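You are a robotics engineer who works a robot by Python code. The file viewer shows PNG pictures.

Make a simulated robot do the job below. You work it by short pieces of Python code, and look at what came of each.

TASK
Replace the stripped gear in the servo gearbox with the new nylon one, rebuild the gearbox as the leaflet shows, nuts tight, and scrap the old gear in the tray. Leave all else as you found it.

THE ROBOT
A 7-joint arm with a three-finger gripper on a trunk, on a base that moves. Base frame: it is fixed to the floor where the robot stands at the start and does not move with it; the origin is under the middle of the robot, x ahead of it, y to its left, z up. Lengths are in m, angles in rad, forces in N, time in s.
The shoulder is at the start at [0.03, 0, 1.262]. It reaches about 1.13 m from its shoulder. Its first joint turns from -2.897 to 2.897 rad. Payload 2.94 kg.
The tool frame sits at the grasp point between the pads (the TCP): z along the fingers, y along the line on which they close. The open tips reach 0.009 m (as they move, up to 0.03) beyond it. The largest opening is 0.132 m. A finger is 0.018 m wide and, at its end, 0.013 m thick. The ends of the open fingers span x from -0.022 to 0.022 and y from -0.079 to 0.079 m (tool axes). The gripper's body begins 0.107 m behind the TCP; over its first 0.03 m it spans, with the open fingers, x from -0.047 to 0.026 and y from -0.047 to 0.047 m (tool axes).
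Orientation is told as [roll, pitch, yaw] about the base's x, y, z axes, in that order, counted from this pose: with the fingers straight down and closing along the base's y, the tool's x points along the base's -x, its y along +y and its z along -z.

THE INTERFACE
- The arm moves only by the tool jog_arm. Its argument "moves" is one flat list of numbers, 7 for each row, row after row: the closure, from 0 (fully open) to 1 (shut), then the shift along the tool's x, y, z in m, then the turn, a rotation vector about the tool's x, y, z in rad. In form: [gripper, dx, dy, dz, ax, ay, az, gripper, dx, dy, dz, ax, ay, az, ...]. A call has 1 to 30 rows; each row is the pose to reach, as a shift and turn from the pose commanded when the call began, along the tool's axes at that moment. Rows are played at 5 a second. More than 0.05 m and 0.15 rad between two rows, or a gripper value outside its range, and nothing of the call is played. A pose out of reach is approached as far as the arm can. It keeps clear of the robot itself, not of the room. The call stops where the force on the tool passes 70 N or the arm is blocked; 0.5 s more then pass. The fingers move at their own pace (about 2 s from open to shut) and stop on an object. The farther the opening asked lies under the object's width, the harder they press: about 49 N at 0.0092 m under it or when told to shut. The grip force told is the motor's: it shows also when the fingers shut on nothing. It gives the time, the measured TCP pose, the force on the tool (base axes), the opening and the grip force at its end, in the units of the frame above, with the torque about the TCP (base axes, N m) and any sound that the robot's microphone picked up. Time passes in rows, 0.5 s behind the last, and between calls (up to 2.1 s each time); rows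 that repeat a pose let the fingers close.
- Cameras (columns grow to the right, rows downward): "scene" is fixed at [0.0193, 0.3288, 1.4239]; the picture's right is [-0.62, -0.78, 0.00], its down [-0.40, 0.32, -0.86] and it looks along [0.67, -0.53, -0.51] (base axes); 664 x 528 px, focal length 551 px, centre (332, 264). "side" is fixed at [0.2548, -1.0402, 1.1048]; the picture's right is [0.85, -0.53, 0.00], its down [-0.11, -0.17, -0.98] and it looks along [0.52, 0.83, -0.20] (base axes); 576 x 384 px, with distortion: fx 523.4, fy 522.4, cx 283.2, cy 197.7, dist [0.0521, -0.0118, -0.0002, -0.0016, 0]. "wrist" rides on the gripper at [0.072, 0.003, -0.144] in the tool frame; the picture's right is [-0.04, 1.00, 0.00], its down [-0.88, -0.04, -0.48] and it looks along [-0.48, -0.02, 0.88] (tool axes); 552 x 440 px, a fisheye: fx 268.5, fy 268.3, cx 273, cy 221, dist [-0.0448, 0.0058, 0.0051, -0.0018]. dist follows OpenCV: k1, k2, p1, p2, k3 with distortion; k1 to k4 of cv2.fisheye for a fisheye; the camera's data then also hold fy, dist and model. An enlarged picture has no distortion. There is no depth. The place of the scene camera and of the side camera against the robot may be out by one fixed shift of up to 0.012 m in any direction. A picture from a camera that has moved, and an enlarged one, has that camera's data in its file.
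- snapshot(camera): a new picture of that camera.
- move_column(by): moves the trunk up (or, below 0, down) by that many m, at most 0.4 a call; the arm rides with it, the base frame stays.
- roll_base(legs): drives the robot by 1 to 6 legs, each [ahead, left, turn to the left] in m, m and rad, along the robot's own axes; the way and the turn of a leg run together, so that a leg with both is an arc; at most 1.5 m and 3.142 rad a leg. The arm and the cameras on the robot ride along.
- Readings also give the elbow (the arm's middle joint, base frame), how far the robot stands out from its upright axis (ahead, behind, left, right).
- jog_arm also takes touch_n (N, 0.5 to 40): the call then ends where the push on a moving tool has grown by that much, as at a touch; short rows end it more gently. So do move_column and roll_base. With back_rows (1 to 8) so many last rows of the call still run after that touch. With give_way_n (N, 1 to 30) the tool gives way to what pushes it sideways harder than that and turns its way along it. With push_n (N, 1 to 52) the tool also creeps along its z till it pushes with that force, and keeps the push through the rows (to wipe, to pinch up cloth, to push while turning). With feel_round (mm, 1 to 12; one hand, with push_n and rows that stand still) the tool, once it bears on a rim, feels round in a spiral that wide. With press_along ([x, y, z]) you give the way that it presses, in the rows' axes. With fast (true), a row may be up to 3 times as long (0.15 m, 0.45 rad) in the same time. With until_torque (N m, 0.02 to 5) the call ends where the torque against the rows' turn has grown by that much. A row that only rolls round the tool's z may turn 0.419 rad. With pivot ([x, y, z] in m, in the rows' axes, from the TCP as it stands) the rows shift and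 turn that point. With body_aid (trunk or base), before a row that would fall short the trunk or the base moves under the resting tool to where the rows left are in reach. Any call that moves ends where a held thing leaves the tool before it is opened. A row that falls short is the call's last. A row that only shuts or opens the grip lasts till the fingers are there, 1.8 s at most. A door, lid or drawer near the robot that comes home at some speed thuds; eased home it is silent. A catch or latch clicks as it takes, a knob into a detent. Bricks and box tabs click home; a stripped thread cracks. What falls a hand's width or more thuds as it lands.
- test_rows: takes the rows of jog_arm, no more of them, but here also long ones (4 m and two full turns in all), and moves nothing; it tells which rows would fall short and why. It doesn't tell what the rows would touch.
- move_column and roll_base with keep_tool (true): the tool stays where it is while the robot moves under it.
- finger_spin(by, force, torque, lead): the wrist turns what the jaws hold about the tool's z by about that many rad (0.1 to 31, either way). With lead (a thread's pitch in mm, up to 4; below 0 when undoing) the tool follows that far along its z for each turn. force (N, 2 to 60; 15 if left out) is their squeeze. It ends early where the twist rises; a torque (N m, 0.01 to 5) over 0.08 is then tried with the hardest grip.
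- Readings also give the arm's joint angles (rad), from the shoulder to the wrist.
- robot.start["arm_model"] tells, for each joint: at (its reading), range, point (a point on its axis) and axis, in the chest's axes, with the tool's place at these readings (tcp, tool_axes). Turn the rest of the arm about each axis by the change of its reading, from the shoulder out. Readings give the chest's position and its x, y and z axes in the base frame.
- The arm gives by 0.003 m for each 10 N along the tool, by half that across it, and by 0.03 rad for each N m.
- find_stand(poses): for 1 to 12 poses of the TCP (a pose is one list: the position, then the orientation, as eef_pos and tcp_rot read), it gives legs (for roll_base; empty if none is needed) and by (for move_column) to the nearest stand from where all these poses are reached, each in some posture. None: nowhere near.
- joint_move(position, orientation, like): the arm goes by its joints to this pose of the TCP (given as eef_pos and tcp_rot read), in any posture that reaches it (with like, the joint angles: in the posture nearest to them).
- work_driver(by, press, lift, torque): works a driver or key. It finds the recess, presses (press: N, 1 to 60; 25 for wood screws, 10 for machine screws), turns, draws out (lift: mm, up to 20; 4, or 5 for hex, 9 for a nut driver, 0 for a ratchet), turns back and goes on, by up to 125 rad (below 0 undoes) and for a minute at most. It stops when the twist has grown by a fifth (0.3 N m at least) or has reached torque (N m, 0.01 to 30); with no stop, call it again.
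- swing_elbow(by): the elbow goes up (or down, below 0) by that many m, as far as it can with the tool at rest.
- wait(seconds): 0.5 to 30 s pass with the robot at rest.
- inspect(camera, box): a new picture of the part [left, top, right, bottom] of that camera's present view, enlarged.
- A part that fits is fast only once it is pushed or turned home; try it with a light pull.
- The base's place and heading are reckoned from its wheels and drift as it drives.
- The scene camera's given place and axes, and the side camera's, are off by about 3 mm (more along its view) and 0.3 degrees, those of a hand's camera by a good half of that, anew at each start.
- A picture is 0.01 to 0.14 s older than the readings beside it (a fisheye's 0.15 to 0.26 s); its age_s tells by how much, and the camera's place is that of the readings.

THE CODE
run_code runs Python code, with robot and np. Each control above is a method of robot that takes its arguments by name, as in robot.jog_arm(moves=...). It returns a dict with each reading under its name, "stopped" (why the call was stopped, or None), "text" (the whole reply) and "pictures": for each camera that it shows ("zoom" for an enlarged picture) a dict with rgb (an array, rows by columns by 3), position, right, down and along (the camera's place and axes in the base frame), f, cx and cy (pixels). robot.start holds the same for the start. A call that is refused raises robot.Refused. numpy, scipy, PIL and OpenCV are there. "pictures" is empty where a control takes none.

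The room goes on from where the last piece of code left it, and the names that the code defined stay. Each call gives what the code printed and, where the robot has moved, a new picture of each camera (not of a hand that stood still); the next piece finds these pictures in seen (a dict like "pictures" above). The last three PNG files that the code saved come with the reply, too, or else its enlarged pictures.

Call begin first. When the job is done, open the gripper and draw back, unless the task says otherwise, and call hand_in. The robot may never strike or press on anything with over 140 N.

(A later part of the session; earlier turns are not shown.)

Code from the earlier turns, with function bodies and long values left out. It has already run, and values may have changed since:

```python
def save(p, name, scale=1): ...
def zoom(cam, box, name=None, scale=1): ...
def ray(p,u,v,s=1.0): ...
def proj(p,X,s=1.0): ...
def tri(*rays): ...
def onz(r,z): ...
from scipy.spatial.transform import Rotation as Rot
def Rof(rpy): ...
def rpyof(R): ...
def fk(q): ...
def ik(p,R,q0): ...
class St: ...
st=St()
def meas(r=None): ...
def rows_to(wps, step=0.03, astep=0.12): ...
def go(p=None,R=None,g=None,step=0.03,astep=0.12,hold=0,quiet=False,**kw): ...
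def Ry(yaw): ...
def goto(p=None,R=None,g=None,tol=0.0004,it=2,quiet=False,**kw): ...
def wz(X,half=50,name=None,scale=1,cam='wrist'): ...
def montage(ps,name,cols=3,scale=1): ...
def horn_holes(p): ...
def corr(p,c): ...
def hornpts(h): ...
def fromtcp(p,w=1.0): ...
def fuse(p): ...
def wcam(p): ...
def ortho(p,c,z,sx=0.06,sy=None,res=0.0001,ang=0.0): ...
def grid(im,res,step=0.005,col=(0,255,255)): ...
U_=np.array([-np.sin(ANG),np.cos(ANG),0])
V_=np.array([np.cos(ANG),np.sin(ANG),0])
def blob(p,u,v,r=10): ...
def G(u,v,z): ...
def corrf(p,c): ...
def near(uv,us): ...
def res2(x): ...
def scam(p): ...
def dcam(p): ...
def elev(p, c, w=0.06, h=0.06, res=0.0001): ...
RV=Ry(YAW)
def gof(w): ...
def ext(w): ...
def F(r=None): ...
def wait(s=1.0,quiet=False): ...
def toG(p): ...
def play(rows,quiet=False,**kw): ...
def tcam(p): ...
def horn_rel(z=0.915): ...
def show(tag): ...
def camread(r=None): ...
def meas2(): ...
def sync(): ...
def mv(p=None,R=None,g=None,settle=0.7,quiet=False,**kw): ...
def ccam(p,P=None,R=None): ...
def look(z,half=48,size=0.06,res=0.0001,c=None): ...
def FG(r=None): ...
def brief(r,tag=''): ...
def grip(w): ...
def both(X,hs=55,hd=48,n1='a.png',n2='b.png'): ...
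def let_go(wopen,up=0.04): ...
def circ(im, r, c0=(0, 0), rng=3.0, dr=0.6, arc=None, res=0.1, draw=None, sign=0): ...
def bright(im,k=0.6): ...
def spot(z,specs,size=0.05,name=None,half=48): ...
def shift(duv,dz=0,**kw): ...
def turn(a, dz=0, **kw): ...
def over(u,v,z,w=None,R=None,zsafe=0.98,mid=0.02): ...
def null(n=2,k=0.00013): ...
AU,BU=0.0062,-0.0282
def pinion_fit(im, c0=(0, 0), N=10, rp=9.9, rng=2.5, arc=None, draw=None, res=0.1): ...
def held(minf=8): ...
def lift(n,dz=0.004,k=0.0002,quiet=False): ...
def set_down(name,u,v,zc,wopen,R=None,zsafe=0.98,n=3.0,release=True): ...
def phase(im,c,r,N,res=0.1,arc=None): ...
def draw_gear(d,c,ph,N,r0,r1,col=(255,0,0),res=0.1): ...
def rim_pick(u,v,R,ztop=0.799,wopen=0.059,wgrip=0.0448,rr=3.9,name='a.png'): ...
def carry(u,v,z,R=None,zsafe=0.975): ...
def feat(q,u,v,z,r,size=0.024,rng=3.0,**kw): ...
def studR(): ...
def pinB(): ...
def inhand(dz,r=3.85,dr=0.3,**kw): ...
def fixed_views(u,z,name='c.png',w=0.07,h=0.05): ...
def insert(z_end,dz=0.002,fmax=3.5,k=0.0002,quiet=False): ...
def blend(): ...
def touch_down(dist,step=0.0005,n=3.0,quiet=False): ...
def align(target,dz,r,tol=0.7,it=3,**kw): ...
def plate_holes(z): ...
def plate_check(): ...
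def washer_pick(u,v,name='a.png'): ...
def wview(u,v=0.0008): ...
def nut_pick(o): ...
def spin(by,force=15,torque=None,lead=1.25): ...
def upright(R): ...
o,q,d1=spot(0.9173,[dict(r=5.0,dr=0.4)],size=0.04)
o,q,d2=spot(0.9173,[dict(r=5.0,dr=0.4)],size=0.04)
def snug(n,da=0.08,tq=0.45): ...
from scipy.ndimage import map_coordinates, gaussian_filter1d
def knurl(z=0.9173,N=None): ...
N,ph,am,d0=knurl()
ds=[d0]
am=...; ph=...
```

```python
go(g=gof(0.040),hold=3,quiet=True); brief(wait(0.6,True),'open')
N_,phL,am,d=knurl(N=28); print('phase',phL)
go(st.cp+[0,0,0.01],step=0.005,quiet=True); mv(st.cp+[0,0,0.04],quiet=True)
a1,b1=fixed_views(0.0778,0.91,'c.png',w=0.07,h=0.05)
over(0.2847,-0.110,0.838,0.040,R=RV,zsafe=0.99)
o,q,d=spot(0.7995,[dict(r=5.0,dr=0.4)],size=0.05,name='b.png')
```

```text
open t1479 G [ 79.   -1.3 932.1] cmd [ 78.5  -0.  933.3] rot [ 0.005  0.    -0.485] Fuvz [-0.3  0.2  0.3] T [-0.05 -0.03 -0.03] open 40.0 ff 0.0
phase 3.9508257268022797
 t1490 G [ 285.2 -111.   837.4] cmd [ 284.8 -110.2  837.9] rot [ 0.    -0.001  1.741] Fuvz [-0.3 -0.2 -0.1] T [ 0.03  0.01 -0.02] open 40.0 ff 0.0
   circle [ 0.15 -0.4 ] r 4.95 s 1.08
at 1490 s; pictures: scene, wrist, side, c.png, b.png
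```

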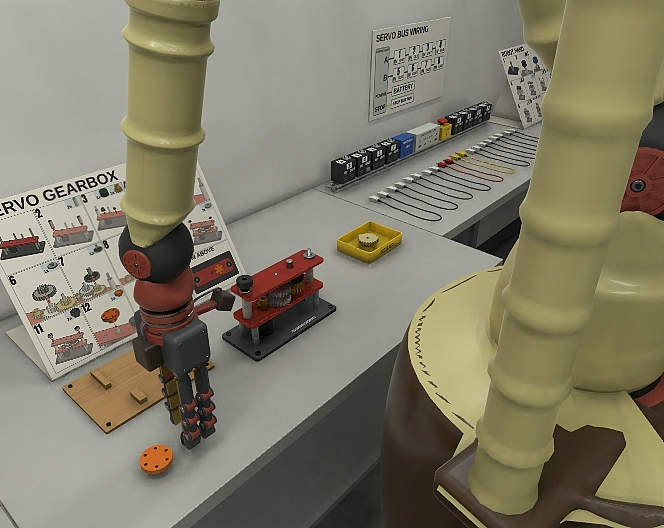

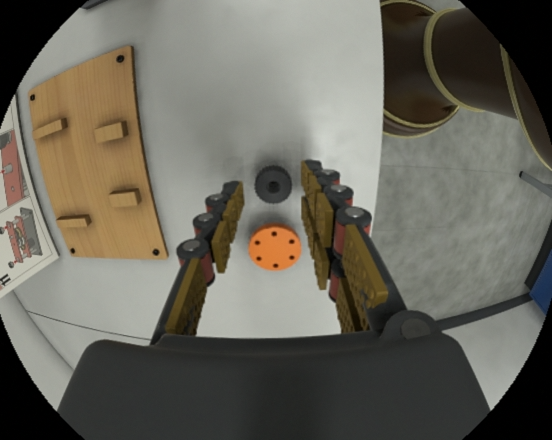

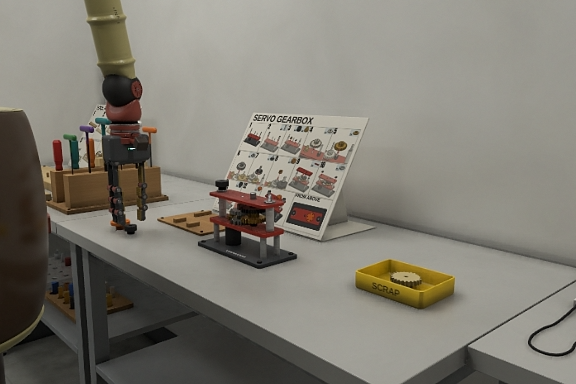

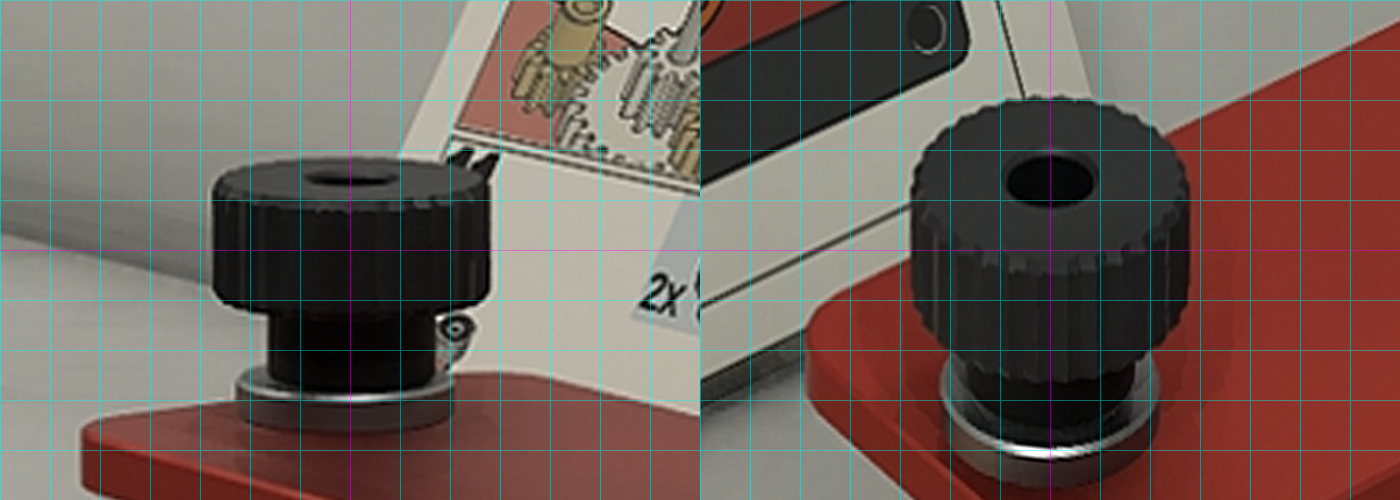

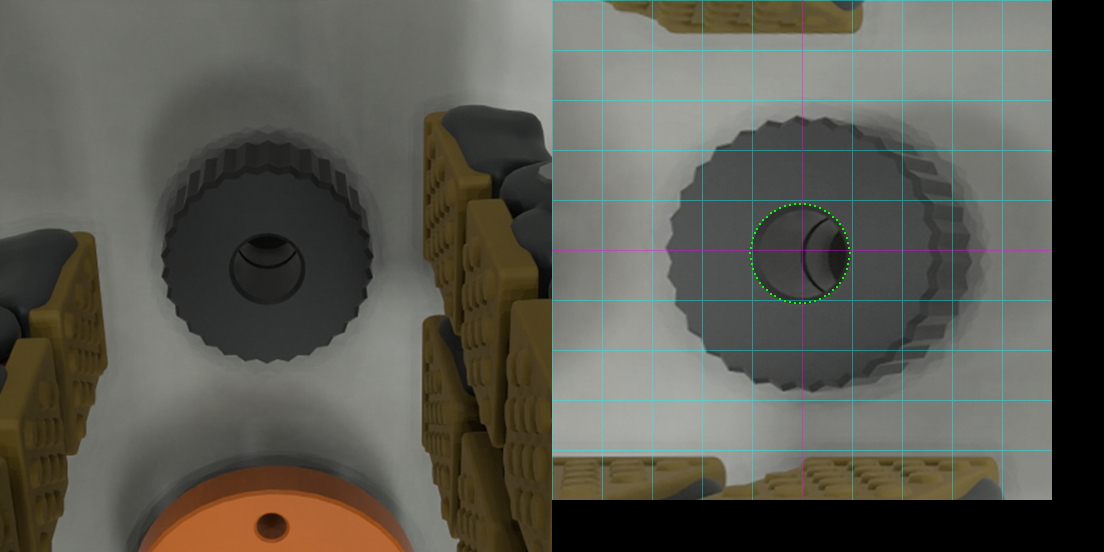

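```python
z0,oo=nut_pick(o[0])
carry(-0.0785-oo[0]/1000*0.8,0.0008,0.9515,zsafe=0.99)
pg,r3,d3,q=inhand(0.016,5.0)
pB,rB,dB=feat(ccam(wz(G(BU,0.0006,0.9068),46)),BU,0.0006,0.9068,5.0,dr=0.3)
qq=ccam(wz(G(-0.0785,0.0008,0.90),46)); pW,rW,dW=feat(qq,-0.0785,0.0006,0.8968,10.8,size=0.04,dr=0.2,arc=[(110,250)])
print('nut',pg,'B',pB,rB,'washer',pW)
montage([d3,dB,dW],'b.png',3,1.2)
a1,b1=fixed_views(-0.0785,0.915,'c.png',w=0.07,h=0.05)
```

```text
t1493 G [ 284.2 -109.9  816.9] cmd [ 284.8 -110.5  815.5] rot [ 0.    -0.001  1.741] Fuvz [ 0.1 -0.1  0.4] T [ 0.03 -0.02 -0.02] open 40.0 ff 0.1
   circle [ 0.95 -0.35] r 4.95 s 1.07
   circle [ 0.95 -0.35] r 4.95 s 1.07
grip t1496 G [ 284.4 -109.7  817.1] cmd [ 285.1 -110.6  815.6] rot [ 0.    -0.001  1.741] Fuvz [-0.1  0.4 -0.2] T [0.02 0.01 0.  ] open 27.3 ff 25.5
   circle [0.65 0.1 ] r 4.95 s 1.06
lifted t1498 G [ 284.6 -110.1  823.9] cmd [ 285.1 -110.6  823.6] rot [ 0.    -0.001  1.741] Fuvz [ 0.  -0.1 -0.1] T [0.01 0.01 0.01] open 27.3 ff 25.7
   circle [0.65 0.1 ] r 5.00 s 1.04
 t1509 G [-80.7  -0.1 952.5] cmd [-79.2   0.7 951.6] rot [ 0.    -0.001  1.741] Fuvz [-0.4 -0.3 -0.2] T [0.04 0.01 0.01] open 27.3 ff 25.0
nut [-78.4524   0.8279] B [-26.9   1. ] 4.8500000000000005 washer [-76.95   0.45]
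at 1509 s; pictures: scene, wrist, side, a.png, b.png, c.png
```

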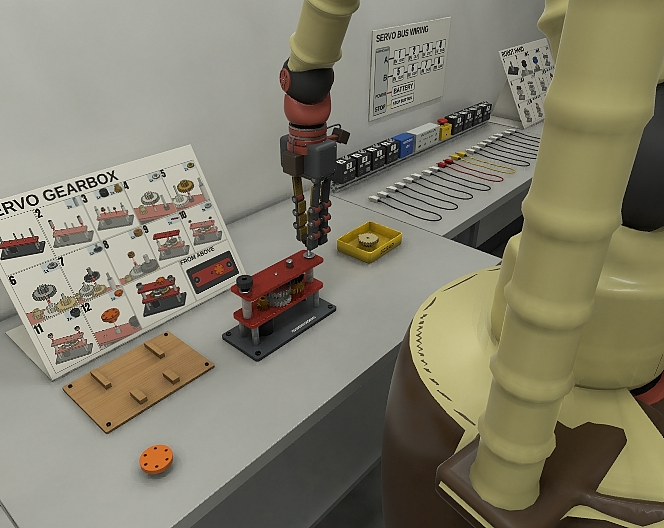

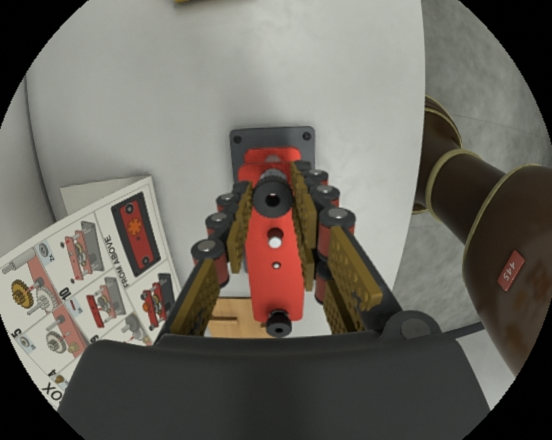

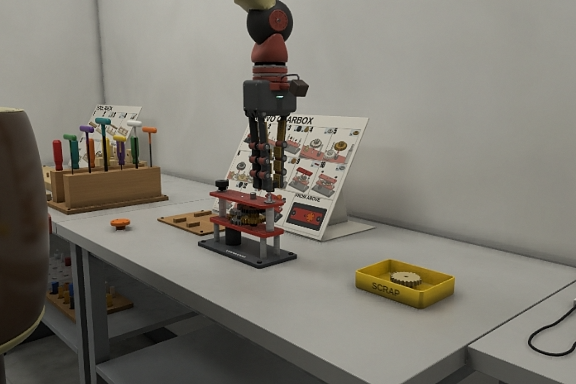

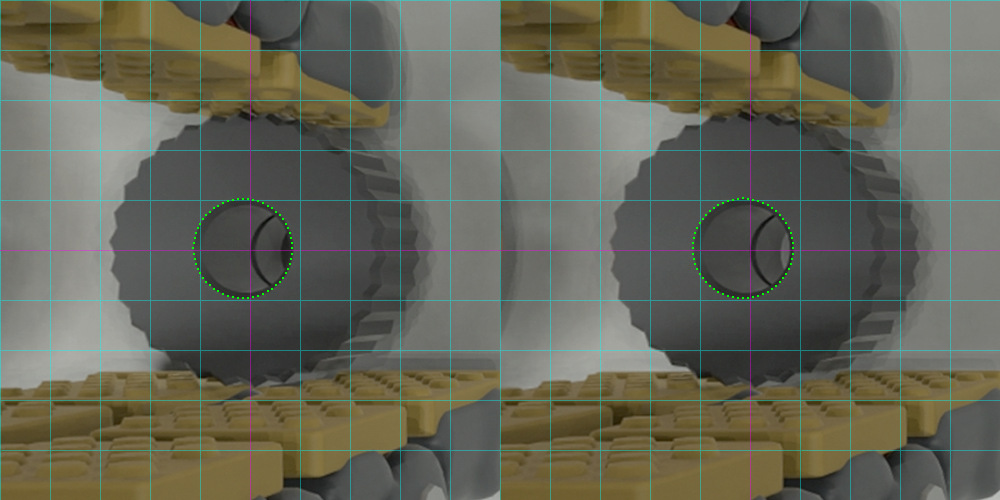

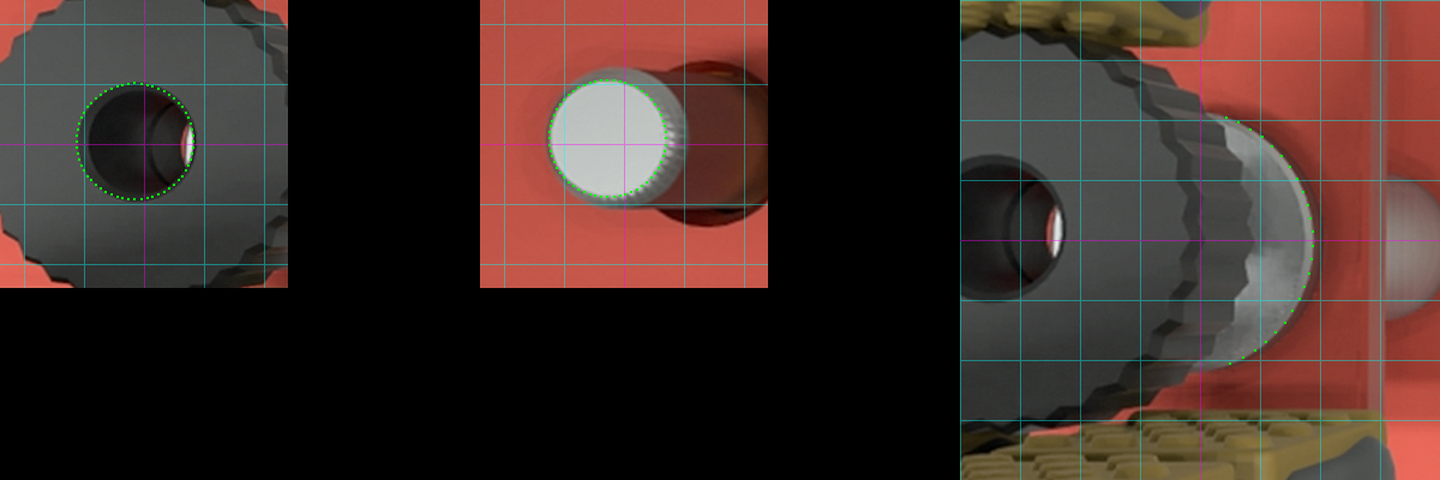

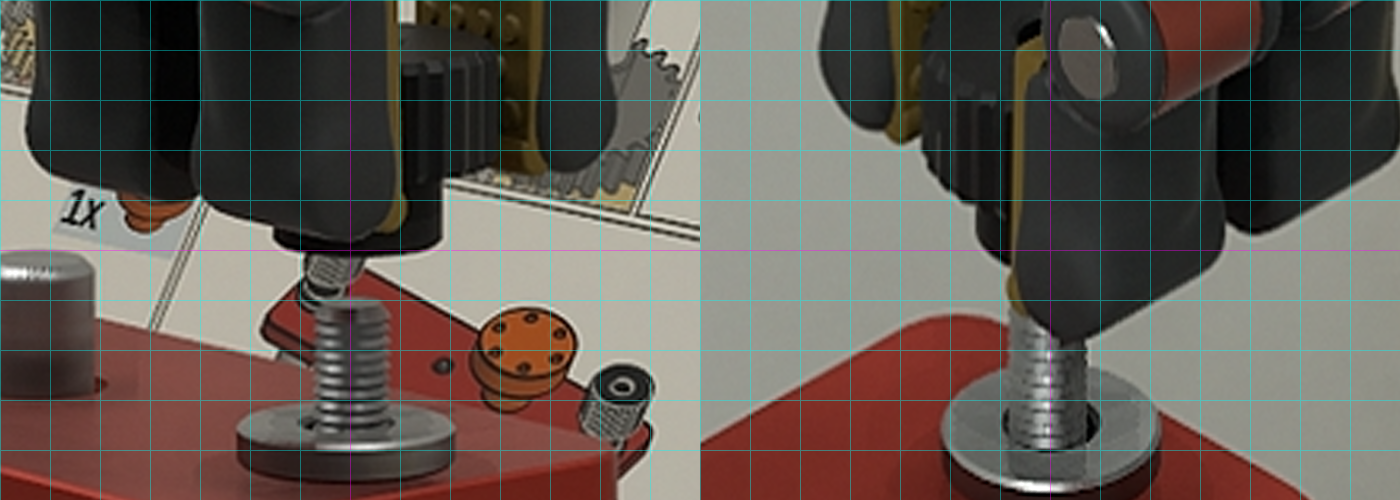

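```python
shift([0.9,0.0])
ok=insert(0.9378,dz=0.0015,fmax=2.5)
null(2)
a1,b1=fixed_views(-0.0785,0.91,'c.png',w=0.07,h=0.05)
```

```text
t1512 G [-80.3   0.6 949. ] cmd [-78.3   0.6 950.1] rot [ 0.002 -0.001  1.741] Fuvz [ 0.1 -0.3 -0.2] T [0.01 0.02 0.  ] open 27.3 ff 24.7
 t1513 G [-80.4  -0.2 947. ] cmd [-78.3   0.6 948.6] rot [ 0.    -0.001  1.741] Fuvz [-0.4  0.3 -0.1] T [ 0.02  0.02 -0.08] open 27.3 ff 25.2
 t1514 G [-79.9  -0.3 946.1] cmd [-78.3   0.6 947.1] rot [ 0.    -0.001  1.741] Fuvz [-0.1 -0.2 -0.1] T [-0.02  0.    0.  ] open 27.3 ff 25.4
 t1515 G [-79.2   1.  945.3] cmd [-78.3   0.6 945.6] rot [ 0.    -0.001  1.741] Fuvz [-0.1 -0.1 -0.4] T [0.02 0.   0.  ] open 27.3 ff 25.4
 t1516 G [-79.5   0.  944.3] cmd [-78.3   0.6 944.1] rot [ 0.    -0.001  1.741] Fuvz [ 0.3 -0.   0.2] T [-0.01 -0.04 -0.01] open 27.3 ff 25.3
 t1517 G [-78.6   1.5 943.2] cmd [-78.3   0.6 942.6] rot [ 0.    -0.001  1.741] Fuvz [ 0.1 -0.3 -0.2] T [-0.01  0.    0.01] open 27.3 ff 25.4
 t1518 G [-79.8   1.3 941.1] cmd [-78.3   0.6 941.1] rot [ 0.    -0.001  1.741] Fuvz [ 0.2 -0.4 -0.3] T [-0.01  0.01  0.  ] open 27.3 ff 25.3
 t1520 G [-78.5   0.5 939.4] cmd [-78.3   0.6 939.6] rot [ 0.002 -0.002  1.741] Fuvz [ 0.4 -0.6 -0.5] T [ 0.   -0.01  0.05] open 27.3 ff 25.1
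 t1521 G [-78.5   0.4 939.4] cmd [-78.3   0.6 938.1] rot [ 0.    -0.001  1.741] Fuvz [0.2 0.1 1.5] T [-0.02  0.06  0.01] open 27.3 ff 25.1
 t1522 G [-78.5   0.4 939.4] cmd [-78.3   0.6 937.8] rot [ 0.    -0.002  1.741] Fuvz [2.8 1.1 1.9] T [ 0.05  0.   -0.05] open 27.3 ff 25.0
null t1523 G [-78.5   0.4 939.4] cmd [-78.    0.7 937.8] rot [ 0.    -0.002  1.739] Fuvz [0.1 1.1 1.7] T [ 0.05 -0.01 -0.04] open 27.3 ff 24.8
null t1524 G [-78.5   0.5 939.4] cmd [-77.9   0.9 937.8] rot [ 0.002 -0.002  1.739] Fuvz [2.7 1.8 2. ] T [ 0.06  0.06 -0.01] open 27.3 ff 24.7
at 1524 s; pictures: scene, wrist, side, c.png
```

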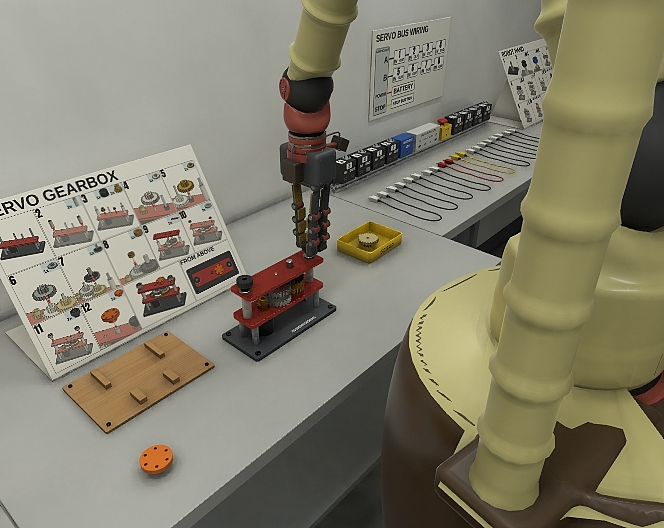

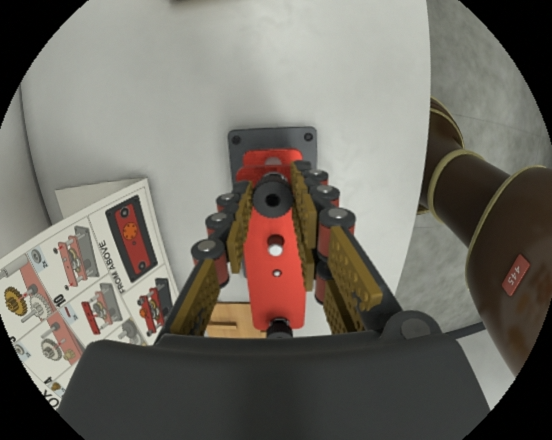

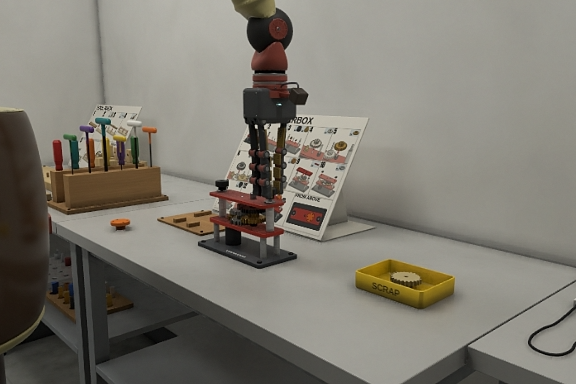

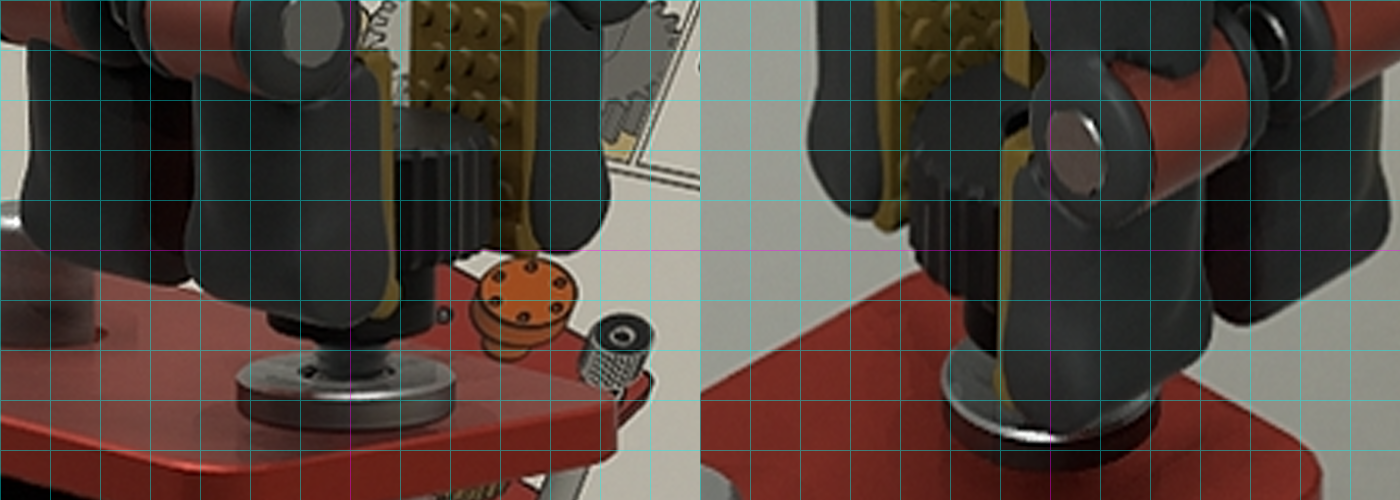

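```python
r=spin(6.3)
a1,b1=fixed_views(-0.0785,0.91,'c.png',w=0.07,h=0.05)
```

```text
t: 1542.0
eef_pos: [0.7359, -0.2, 0.9381]
tcp_rot: [0.0, 0.003, -1.418]
force: [1.1, 0.4, -0.5]
mean force: [-0.06, 0.42, -0.47]
ft_torque: [-0.03, 0.02, -0.01]
opening: 0.0403
finger_force: 0.2
joint angles: [0.143, 0.396, 0.675, 1.536, 0.007, 0.529, 1.265]
elbow: [0.4847, -0.1633, 1.5435]
trunk travel left (down, up): [-0.33, 0.21]
robot x, y, heading: [0.1562, -0.1205, -0.001]
stands out: [0.636, 0.287, 0.272, 0.271]
chest position: [0.162, -0.1193, 1.2652]
chest axes: [[1.0, -0.0041, -0.005], [0.0041, 1.0, -0.0003], [0.005, 0.0002, 1.0]]
fingers rolled: 6.301
strokes: 3
G [-78.9   1.  937. ]
at 1542 s; pictures: scene, wrist, side, c.png
```

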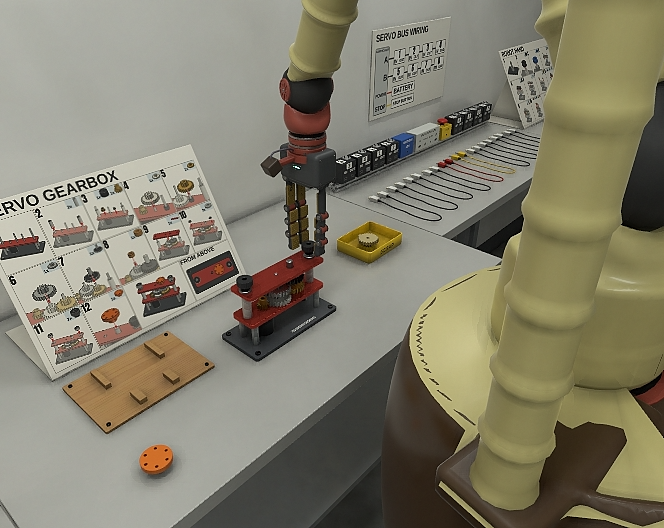

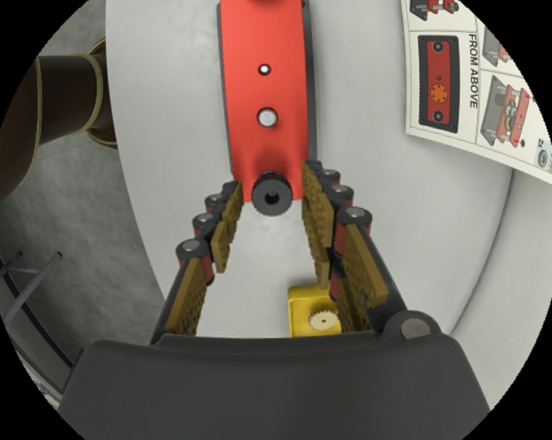

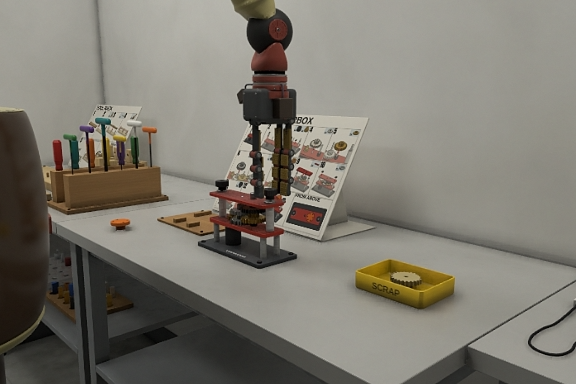

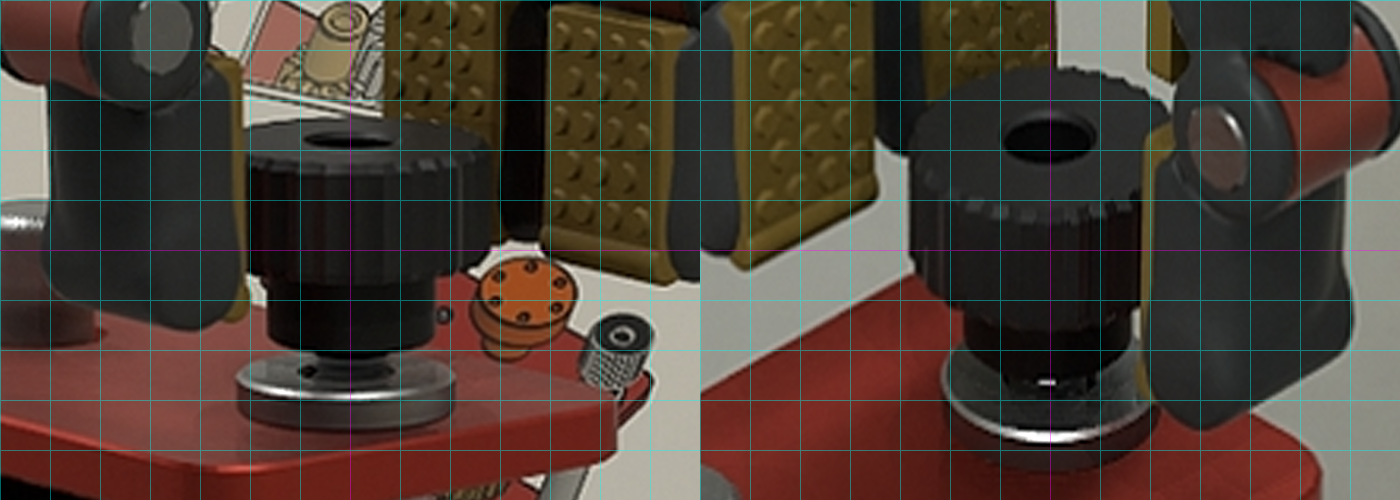

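```python
mv(G(-0.0785,0.0008,0.9365),upright(st.cR),step=0.003)
o,q,d=spot(0.9213,[dict(r=5.0,dr=0.4)])
if np.linalg.norm(o[0])>0.7: shift(o[0]*0.6); o,q,d=spot(0.9213,[dict(r=5.0,dr=0.4)])
r=spin(25)
a1,b1=fixed_views(-0.0785,0.91,'c.png',w=0.07,h=0.05)
```

```text
t1543 G [-78.4  -0.8 935.9] cmd [-77.8   0.1 936.4] rot [ 0.002  0.003 -1.418] Fuvz [-0.1  0.2  0.2] T [-0.01  0.02  0.02] open 40.3 ff 0.0
   circle [-0.35  0.25] r 4.95 s 1.29
t: 1603.3
eef_pos: [0.7369, -0.1996, 0.9326]
tcp_rot: [0.0, 0.0, -2.648]
force: [-0.1, -0.2, 0.0]
mean force: [-0.02, 0.04, -0.46]
ft_torque: [0.02, 0.01, -0.01]
opening: 0.0398
finger_force: 0.0
joint angles: [0.138, 0.41, 0.668, 1.538, 0.002, 0.52, 2.503]
elbow: [0.4888, -0.165, 1.543]
trunk travel left (down, up): [-0.33, 0.21]
robot x, y, heading: [0.1562, -0.1205, -0.001]
stands out: [0.67, 0.287, 0.272, 0.271]
chest position: [0.1619, -0.1193, 1.2652]
chest axes: [[1.0, -0.0041, -0.005], [0.0041, 1.0, -0.0003], [0.005, 0.0003, 1.0]]
fingers rolled: 16.93
strokes: 6
G [-79.    1.7 931.8]
at 1603 s; pictures: scene, wrist, side, c.png
```

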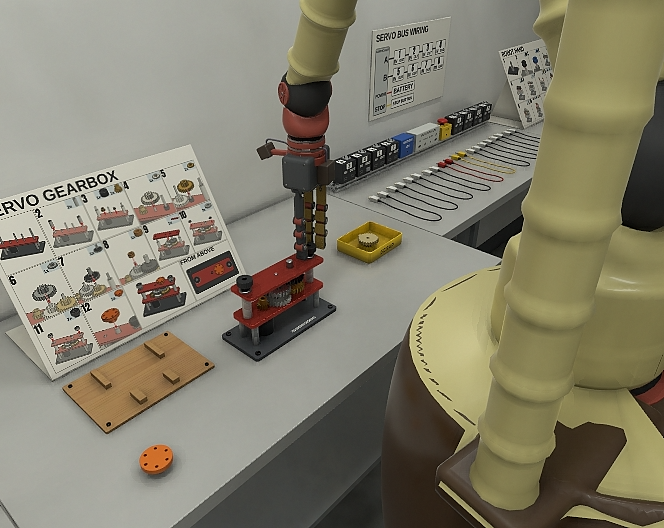

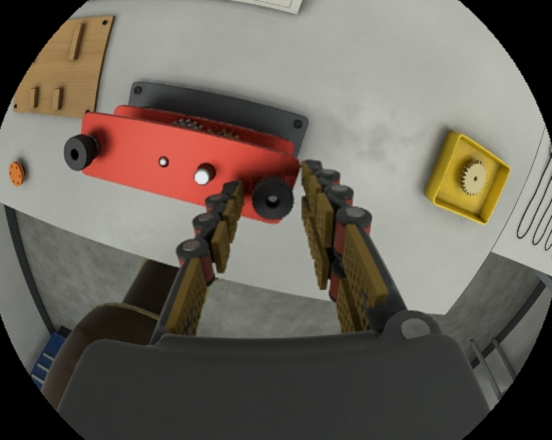

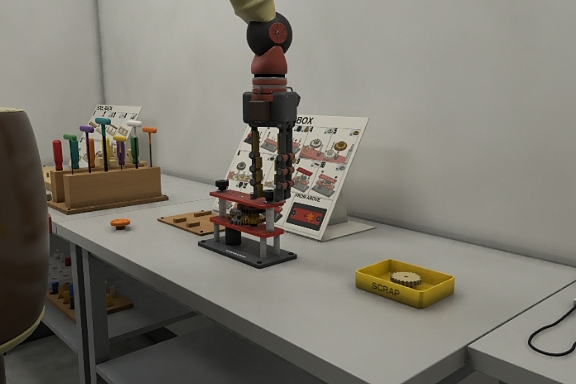

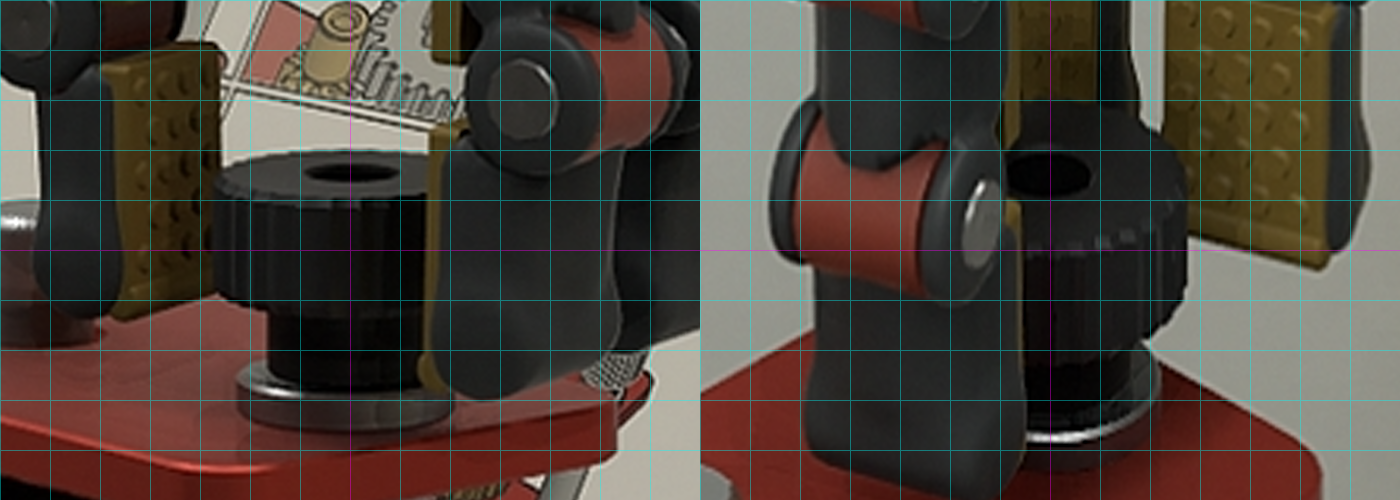

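```python
mv(G(-0.0783,0.0006,0.9338),upright(st.cR),step=0.003)
o,q,d=spot(0.9178,[dict(r=5.0,dr=0.4)])
if np.linalg.norm(o[0])>0.7: shift(o[0]*0.6); o,q,d=spot(0.9178,[dict(r=5.0,dr=0.4)])
r=spin(8)
a1,b1=fixed_views(-0.0785,0.91,'c.png',w=0.07,h=0.05)
```

```text
t1605 G [-77.5   1.9 934.3] cmd [-77.6   1.1 933.9] rot [ 0.     0.    -2.648] Fuvz [-0.2 -0.2 -0.2] T [ 0.   -0.01  0.03] open 39.8 ff 0.1
   circle [-0.6  -0.85] r 4.85 s 0.96
   circle [0.1 0.3] r 4.80 s 0.91
t: 1644.5
eef_pos: [0.7343, -0.2004, 0.9345]
tcp_rot: [0.006, 0.008, 0.234]
force: [-0.2, -0.3, 0.0]
mean force: [-0.45, 0.06, -0.32]
ft_torque: [0.0, 0.02, -0.02]
opening: 0.0397
finger_force: 0.0
joint angles: [0.141, 0.412, 0.663, 1.536, 0.003, 0.536, -0.384]
elbow: [0.4889, -0.1653, 1.5421]
trunk travel left (down, up): [-0.33, 0.21]
robot x, y, heading: [0.1562, -0.1205, -0.001]
stands out: [0.639, 0.287, 0.272, 0.271]
chest position: [0.162, -0.1193, 1.2652]
chest axes: [[1.0, -0.0041, -0.0051], [0.0041, 1.0, -0.0003], [0.0051, 0.0002, 1.0]]
fingers rolled: 3.368
strokes: 5
stopped: it turns too hard, or the strokes slip, at about 0.54 N m
G [-78.9  -1.  933.5]
at 1645 s; pictures: scene, wrist, side, c.png
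```

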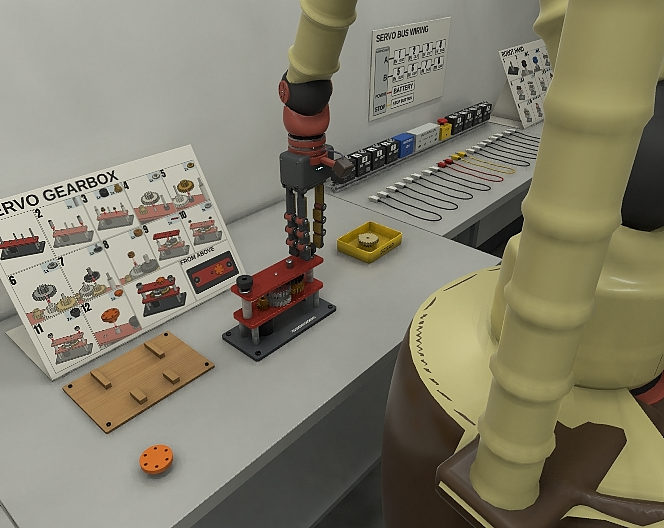

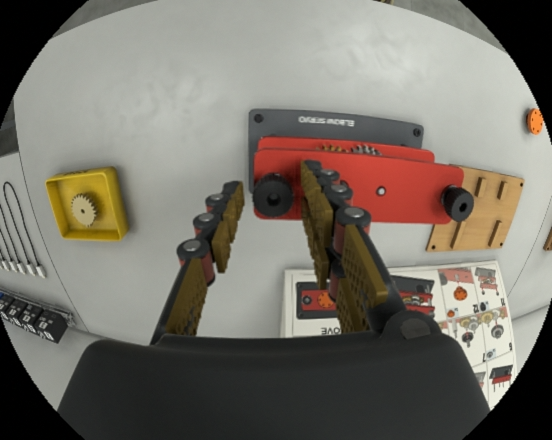

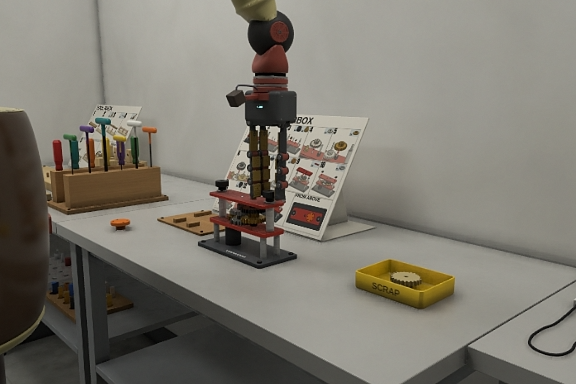

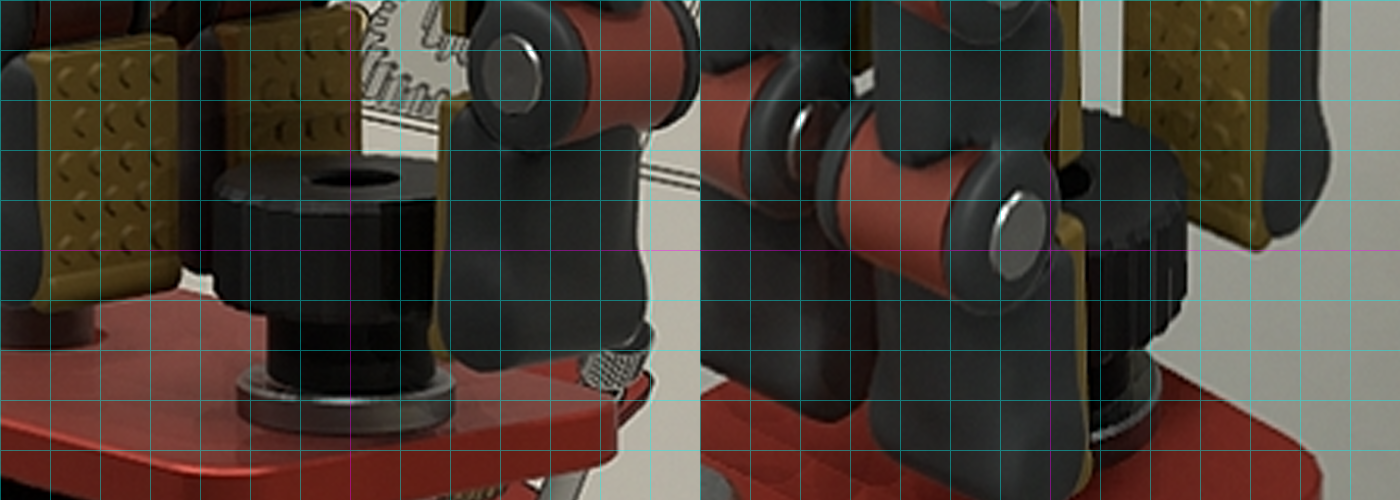

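```python
mv(G(-0.0783,0.0006,0.9335),upright(st.cR),step=0.003)
o,q,d0=spot(0.9173,[dict(r=5.0,dr=0.4)],size=0.04)
if np.linalg.norm(o[0])>0.7: shift(o[0]*0.6); o,q,d0=spot(0.9173,[dict(r=5.0,dr=0.4)],size=0.04)
N_,ph,am,d=knurl(N=28); print('phase open',ph,am)
grip(0.018); null(2)
N_,ph,am,d=knurl(N=28); print('phase',ph,am); ds=[d]
for i in range(7):
    s=snug(1,0.06,tq=0.5)
    N_,ph,am,d=knurl(N=28); print('   phase deg',ph,am); ds.append(d)
    if s: break
montage(ds,'a.png',4)
```

```text
t1646 G [-78.3   1.4 934.6] cmd [-78.3   0.6 933.7] rot [ 0.005 -0.001  0.235] Fuvz [-0.  -0.3 -0.2] T [-0.01  0.   -0.01] open 39.7 ff 0.0
   circle [-1.   -0.85] r 4.80 s 0.91
   circle [ 0.3  -0.85] r 4.95 s 0.92
phase open -0.14338848117736686 1.3244052758181182
grip t1649 G [-78.8   1.6 934.4] cmd [-79.    0.2 933.8] rot [-0.003 -0.006  0.236] Fuvz [ 3.4 -0.4  0.2] T [-0.01 -0.03  0.02] open 27.3 ff 39.6
null t1651 G [-78.7   1.6 934.4] cmd [-78.5   0.2 933.8] rot [-0.005 -0.006  0.236] Fuvz [ 0.2 -2.8 -0. ] T [-0.14  0.01  0.02] open 27.3 ff 40.0
null t1652 G [-78.7   1.6 934.4] cmd [-78.5  -0.2 933.8] rot [-0.007 -0.004  0.237] Fuvz [-1.4 -2.1  0.3] T [-0.08  0.05 -0.01] open 27.3 ff 39.1
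phase -0.3125207250634286 1.2173797516016975
0.06 yaw 0.183 F [-0.9 -0.   1.7] T [0.09, 0.01, 0.08] open 0.0273 39.3 None []
   phase deg 0.10705421135312439 1.431486471893389
0.06 yaw 0.125 F [-0.7  0.4  1.6] T [-0.01, -0.04, 0.13] open 0.0273 39.1 None []
   phase deg 0.6458014217885629 1.7917091534358607
0.06 yaw 0.063 F [-2.3 -0.9  2.2] T [-0.09, 0.02, 0.14] open 0.0268 39.5 None []
   phase deg 1.5342507519929929 0.9120351433315993
0.06 yaw 0.008 F [-3.  -0.9  0.2] T [-0.07, 0.06, 0.33] open 0.0268 39.3 None []
   phase deg 3.5909504835595523 0.35084501303246113
0.06 yaw -0.048 F [-2.4 -0.8 -0.2] T [-0.03, 0.01, 0.38] open 0.0268 39.4 None []
   phase deg 1.816737721018328 0.7811326710191149
0.06 yaw -0.109 F [-0.2 -3.6  2.1] T [0.02, 0.1, 0.4] open 0.0268 39.9 None []
   phase deg 2.8109882916230755 0.3698737320471903
0.06 yaw -0.172 F [ 1.8 -1.5 -0.3] T [0.05, 0.0, 0.28] open 0.0274 40.3 None []
   phase deg -0.12132432048386224 1.3422546228167573
at 1662 s; pictures: scene, wrist, side, a.png
```

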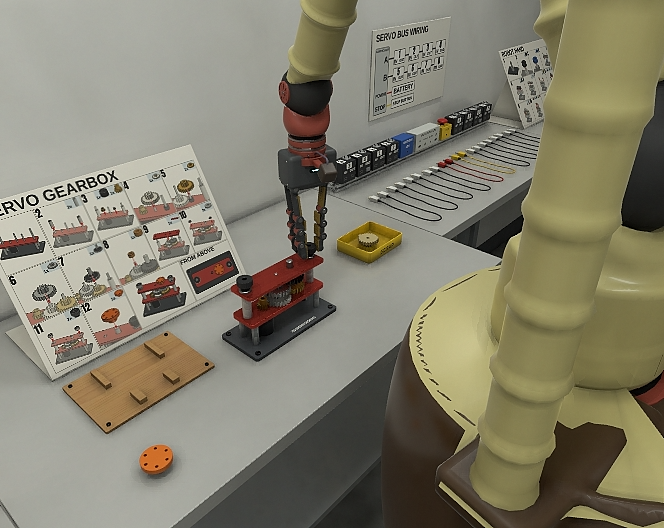

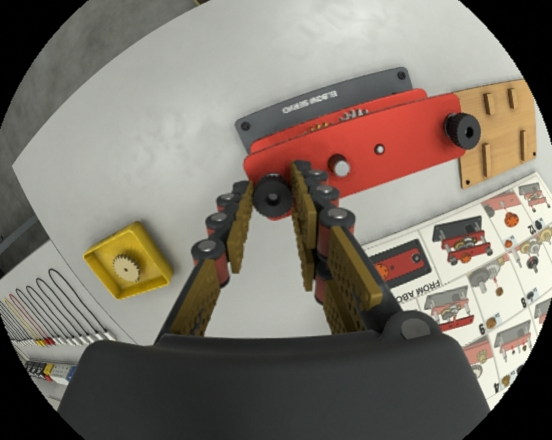

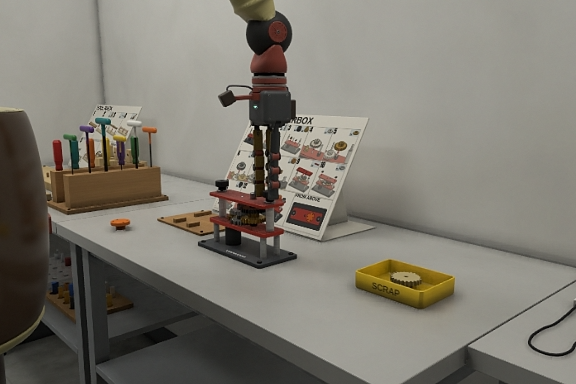

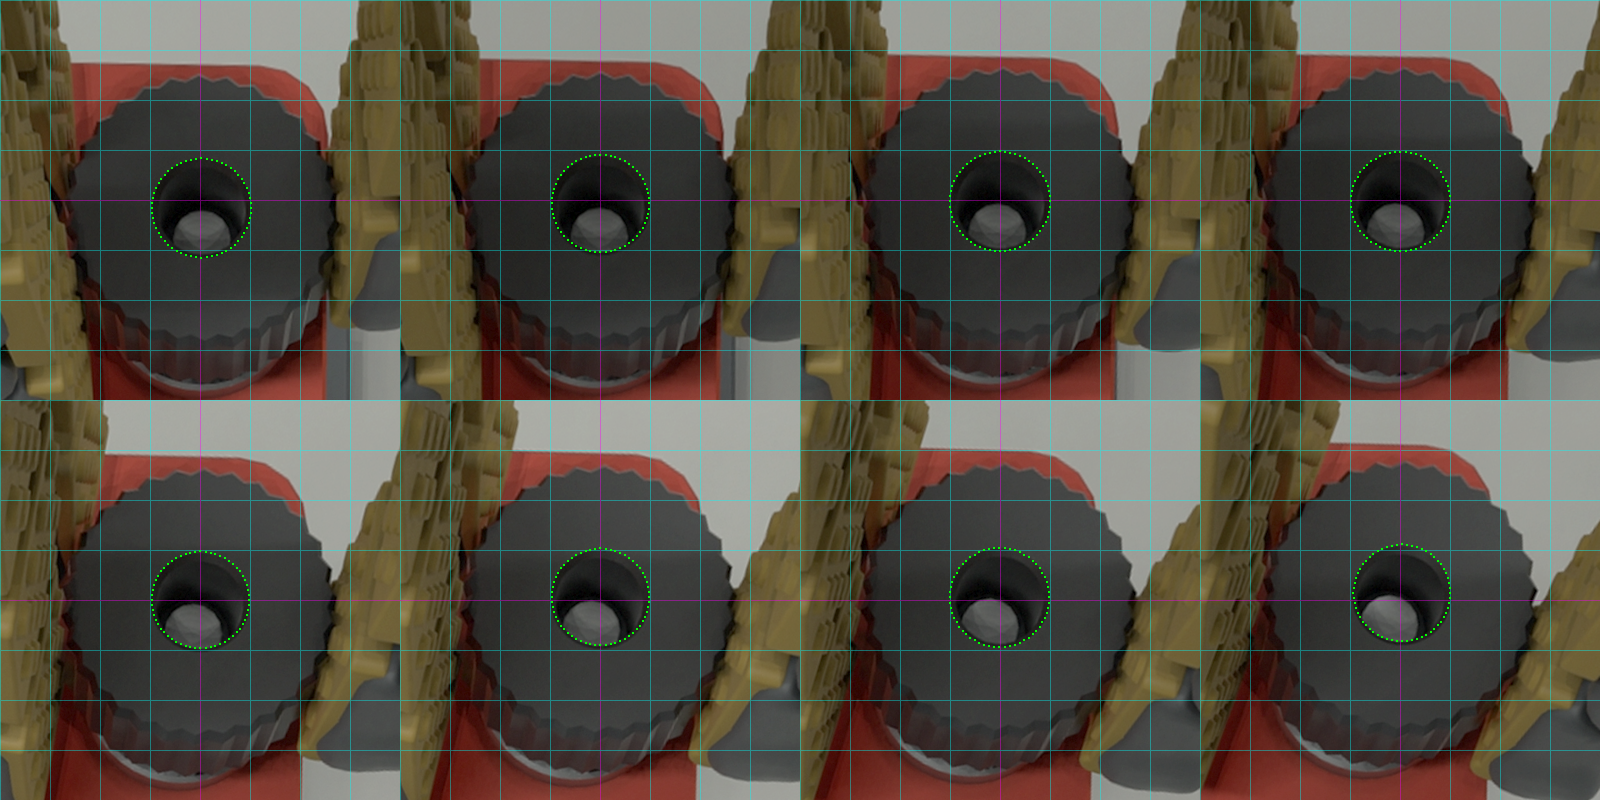

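```python
go(g=gof(0.040),hold=3,quiet=True); brief(wait(0.6,True),'open')
N_,phR,am,d=knurl(N=28); print('phase',phR,am)
go(st.cp+[0,0,0.01],step=0.005,quiet=True); mv(st.cp+[0,0,0.04],quiet=True)
a1,b1=fixed_views(-0.0785,0.91,'c.png',w=0.07,h=0.05)
over(0.341,-0.110,0.840,0.056,R=RV,zsafe=0.99)
q,im=look(0.799,52,0.07); montage([q['rgb'],grid(bright(im,0.8),0.0001)],'b.png',2)
print(horn_rel(0.799)[:2])
```

```text
open t1664 G [-80.3   0.9 933.6] cmd [-79.2  -0.9 933.7] rot [ 0.005  0.    -0.181] Fuvz [-0.  -0.2  0.1] T [ 0.   -0.01  0.02] open 39.9 ff 0.1
phase -0.7332773616510119 1.4730752629468653
 t1675 G [ 341.6 -110.2  838.8] cmd [ 341.  -110.2  839.8] rot [-0.001  0.007  1.741] Fuvz [-0.   0.2 -0.1] T [ 0.01 -0.01 -0.01] open 55.9 ff 0.2
(array([0.001 , 0.0008]), np.float64(0.016153807579564812))
at 1675 s; pictures: scene, wrist, side, c.png, b.png
```

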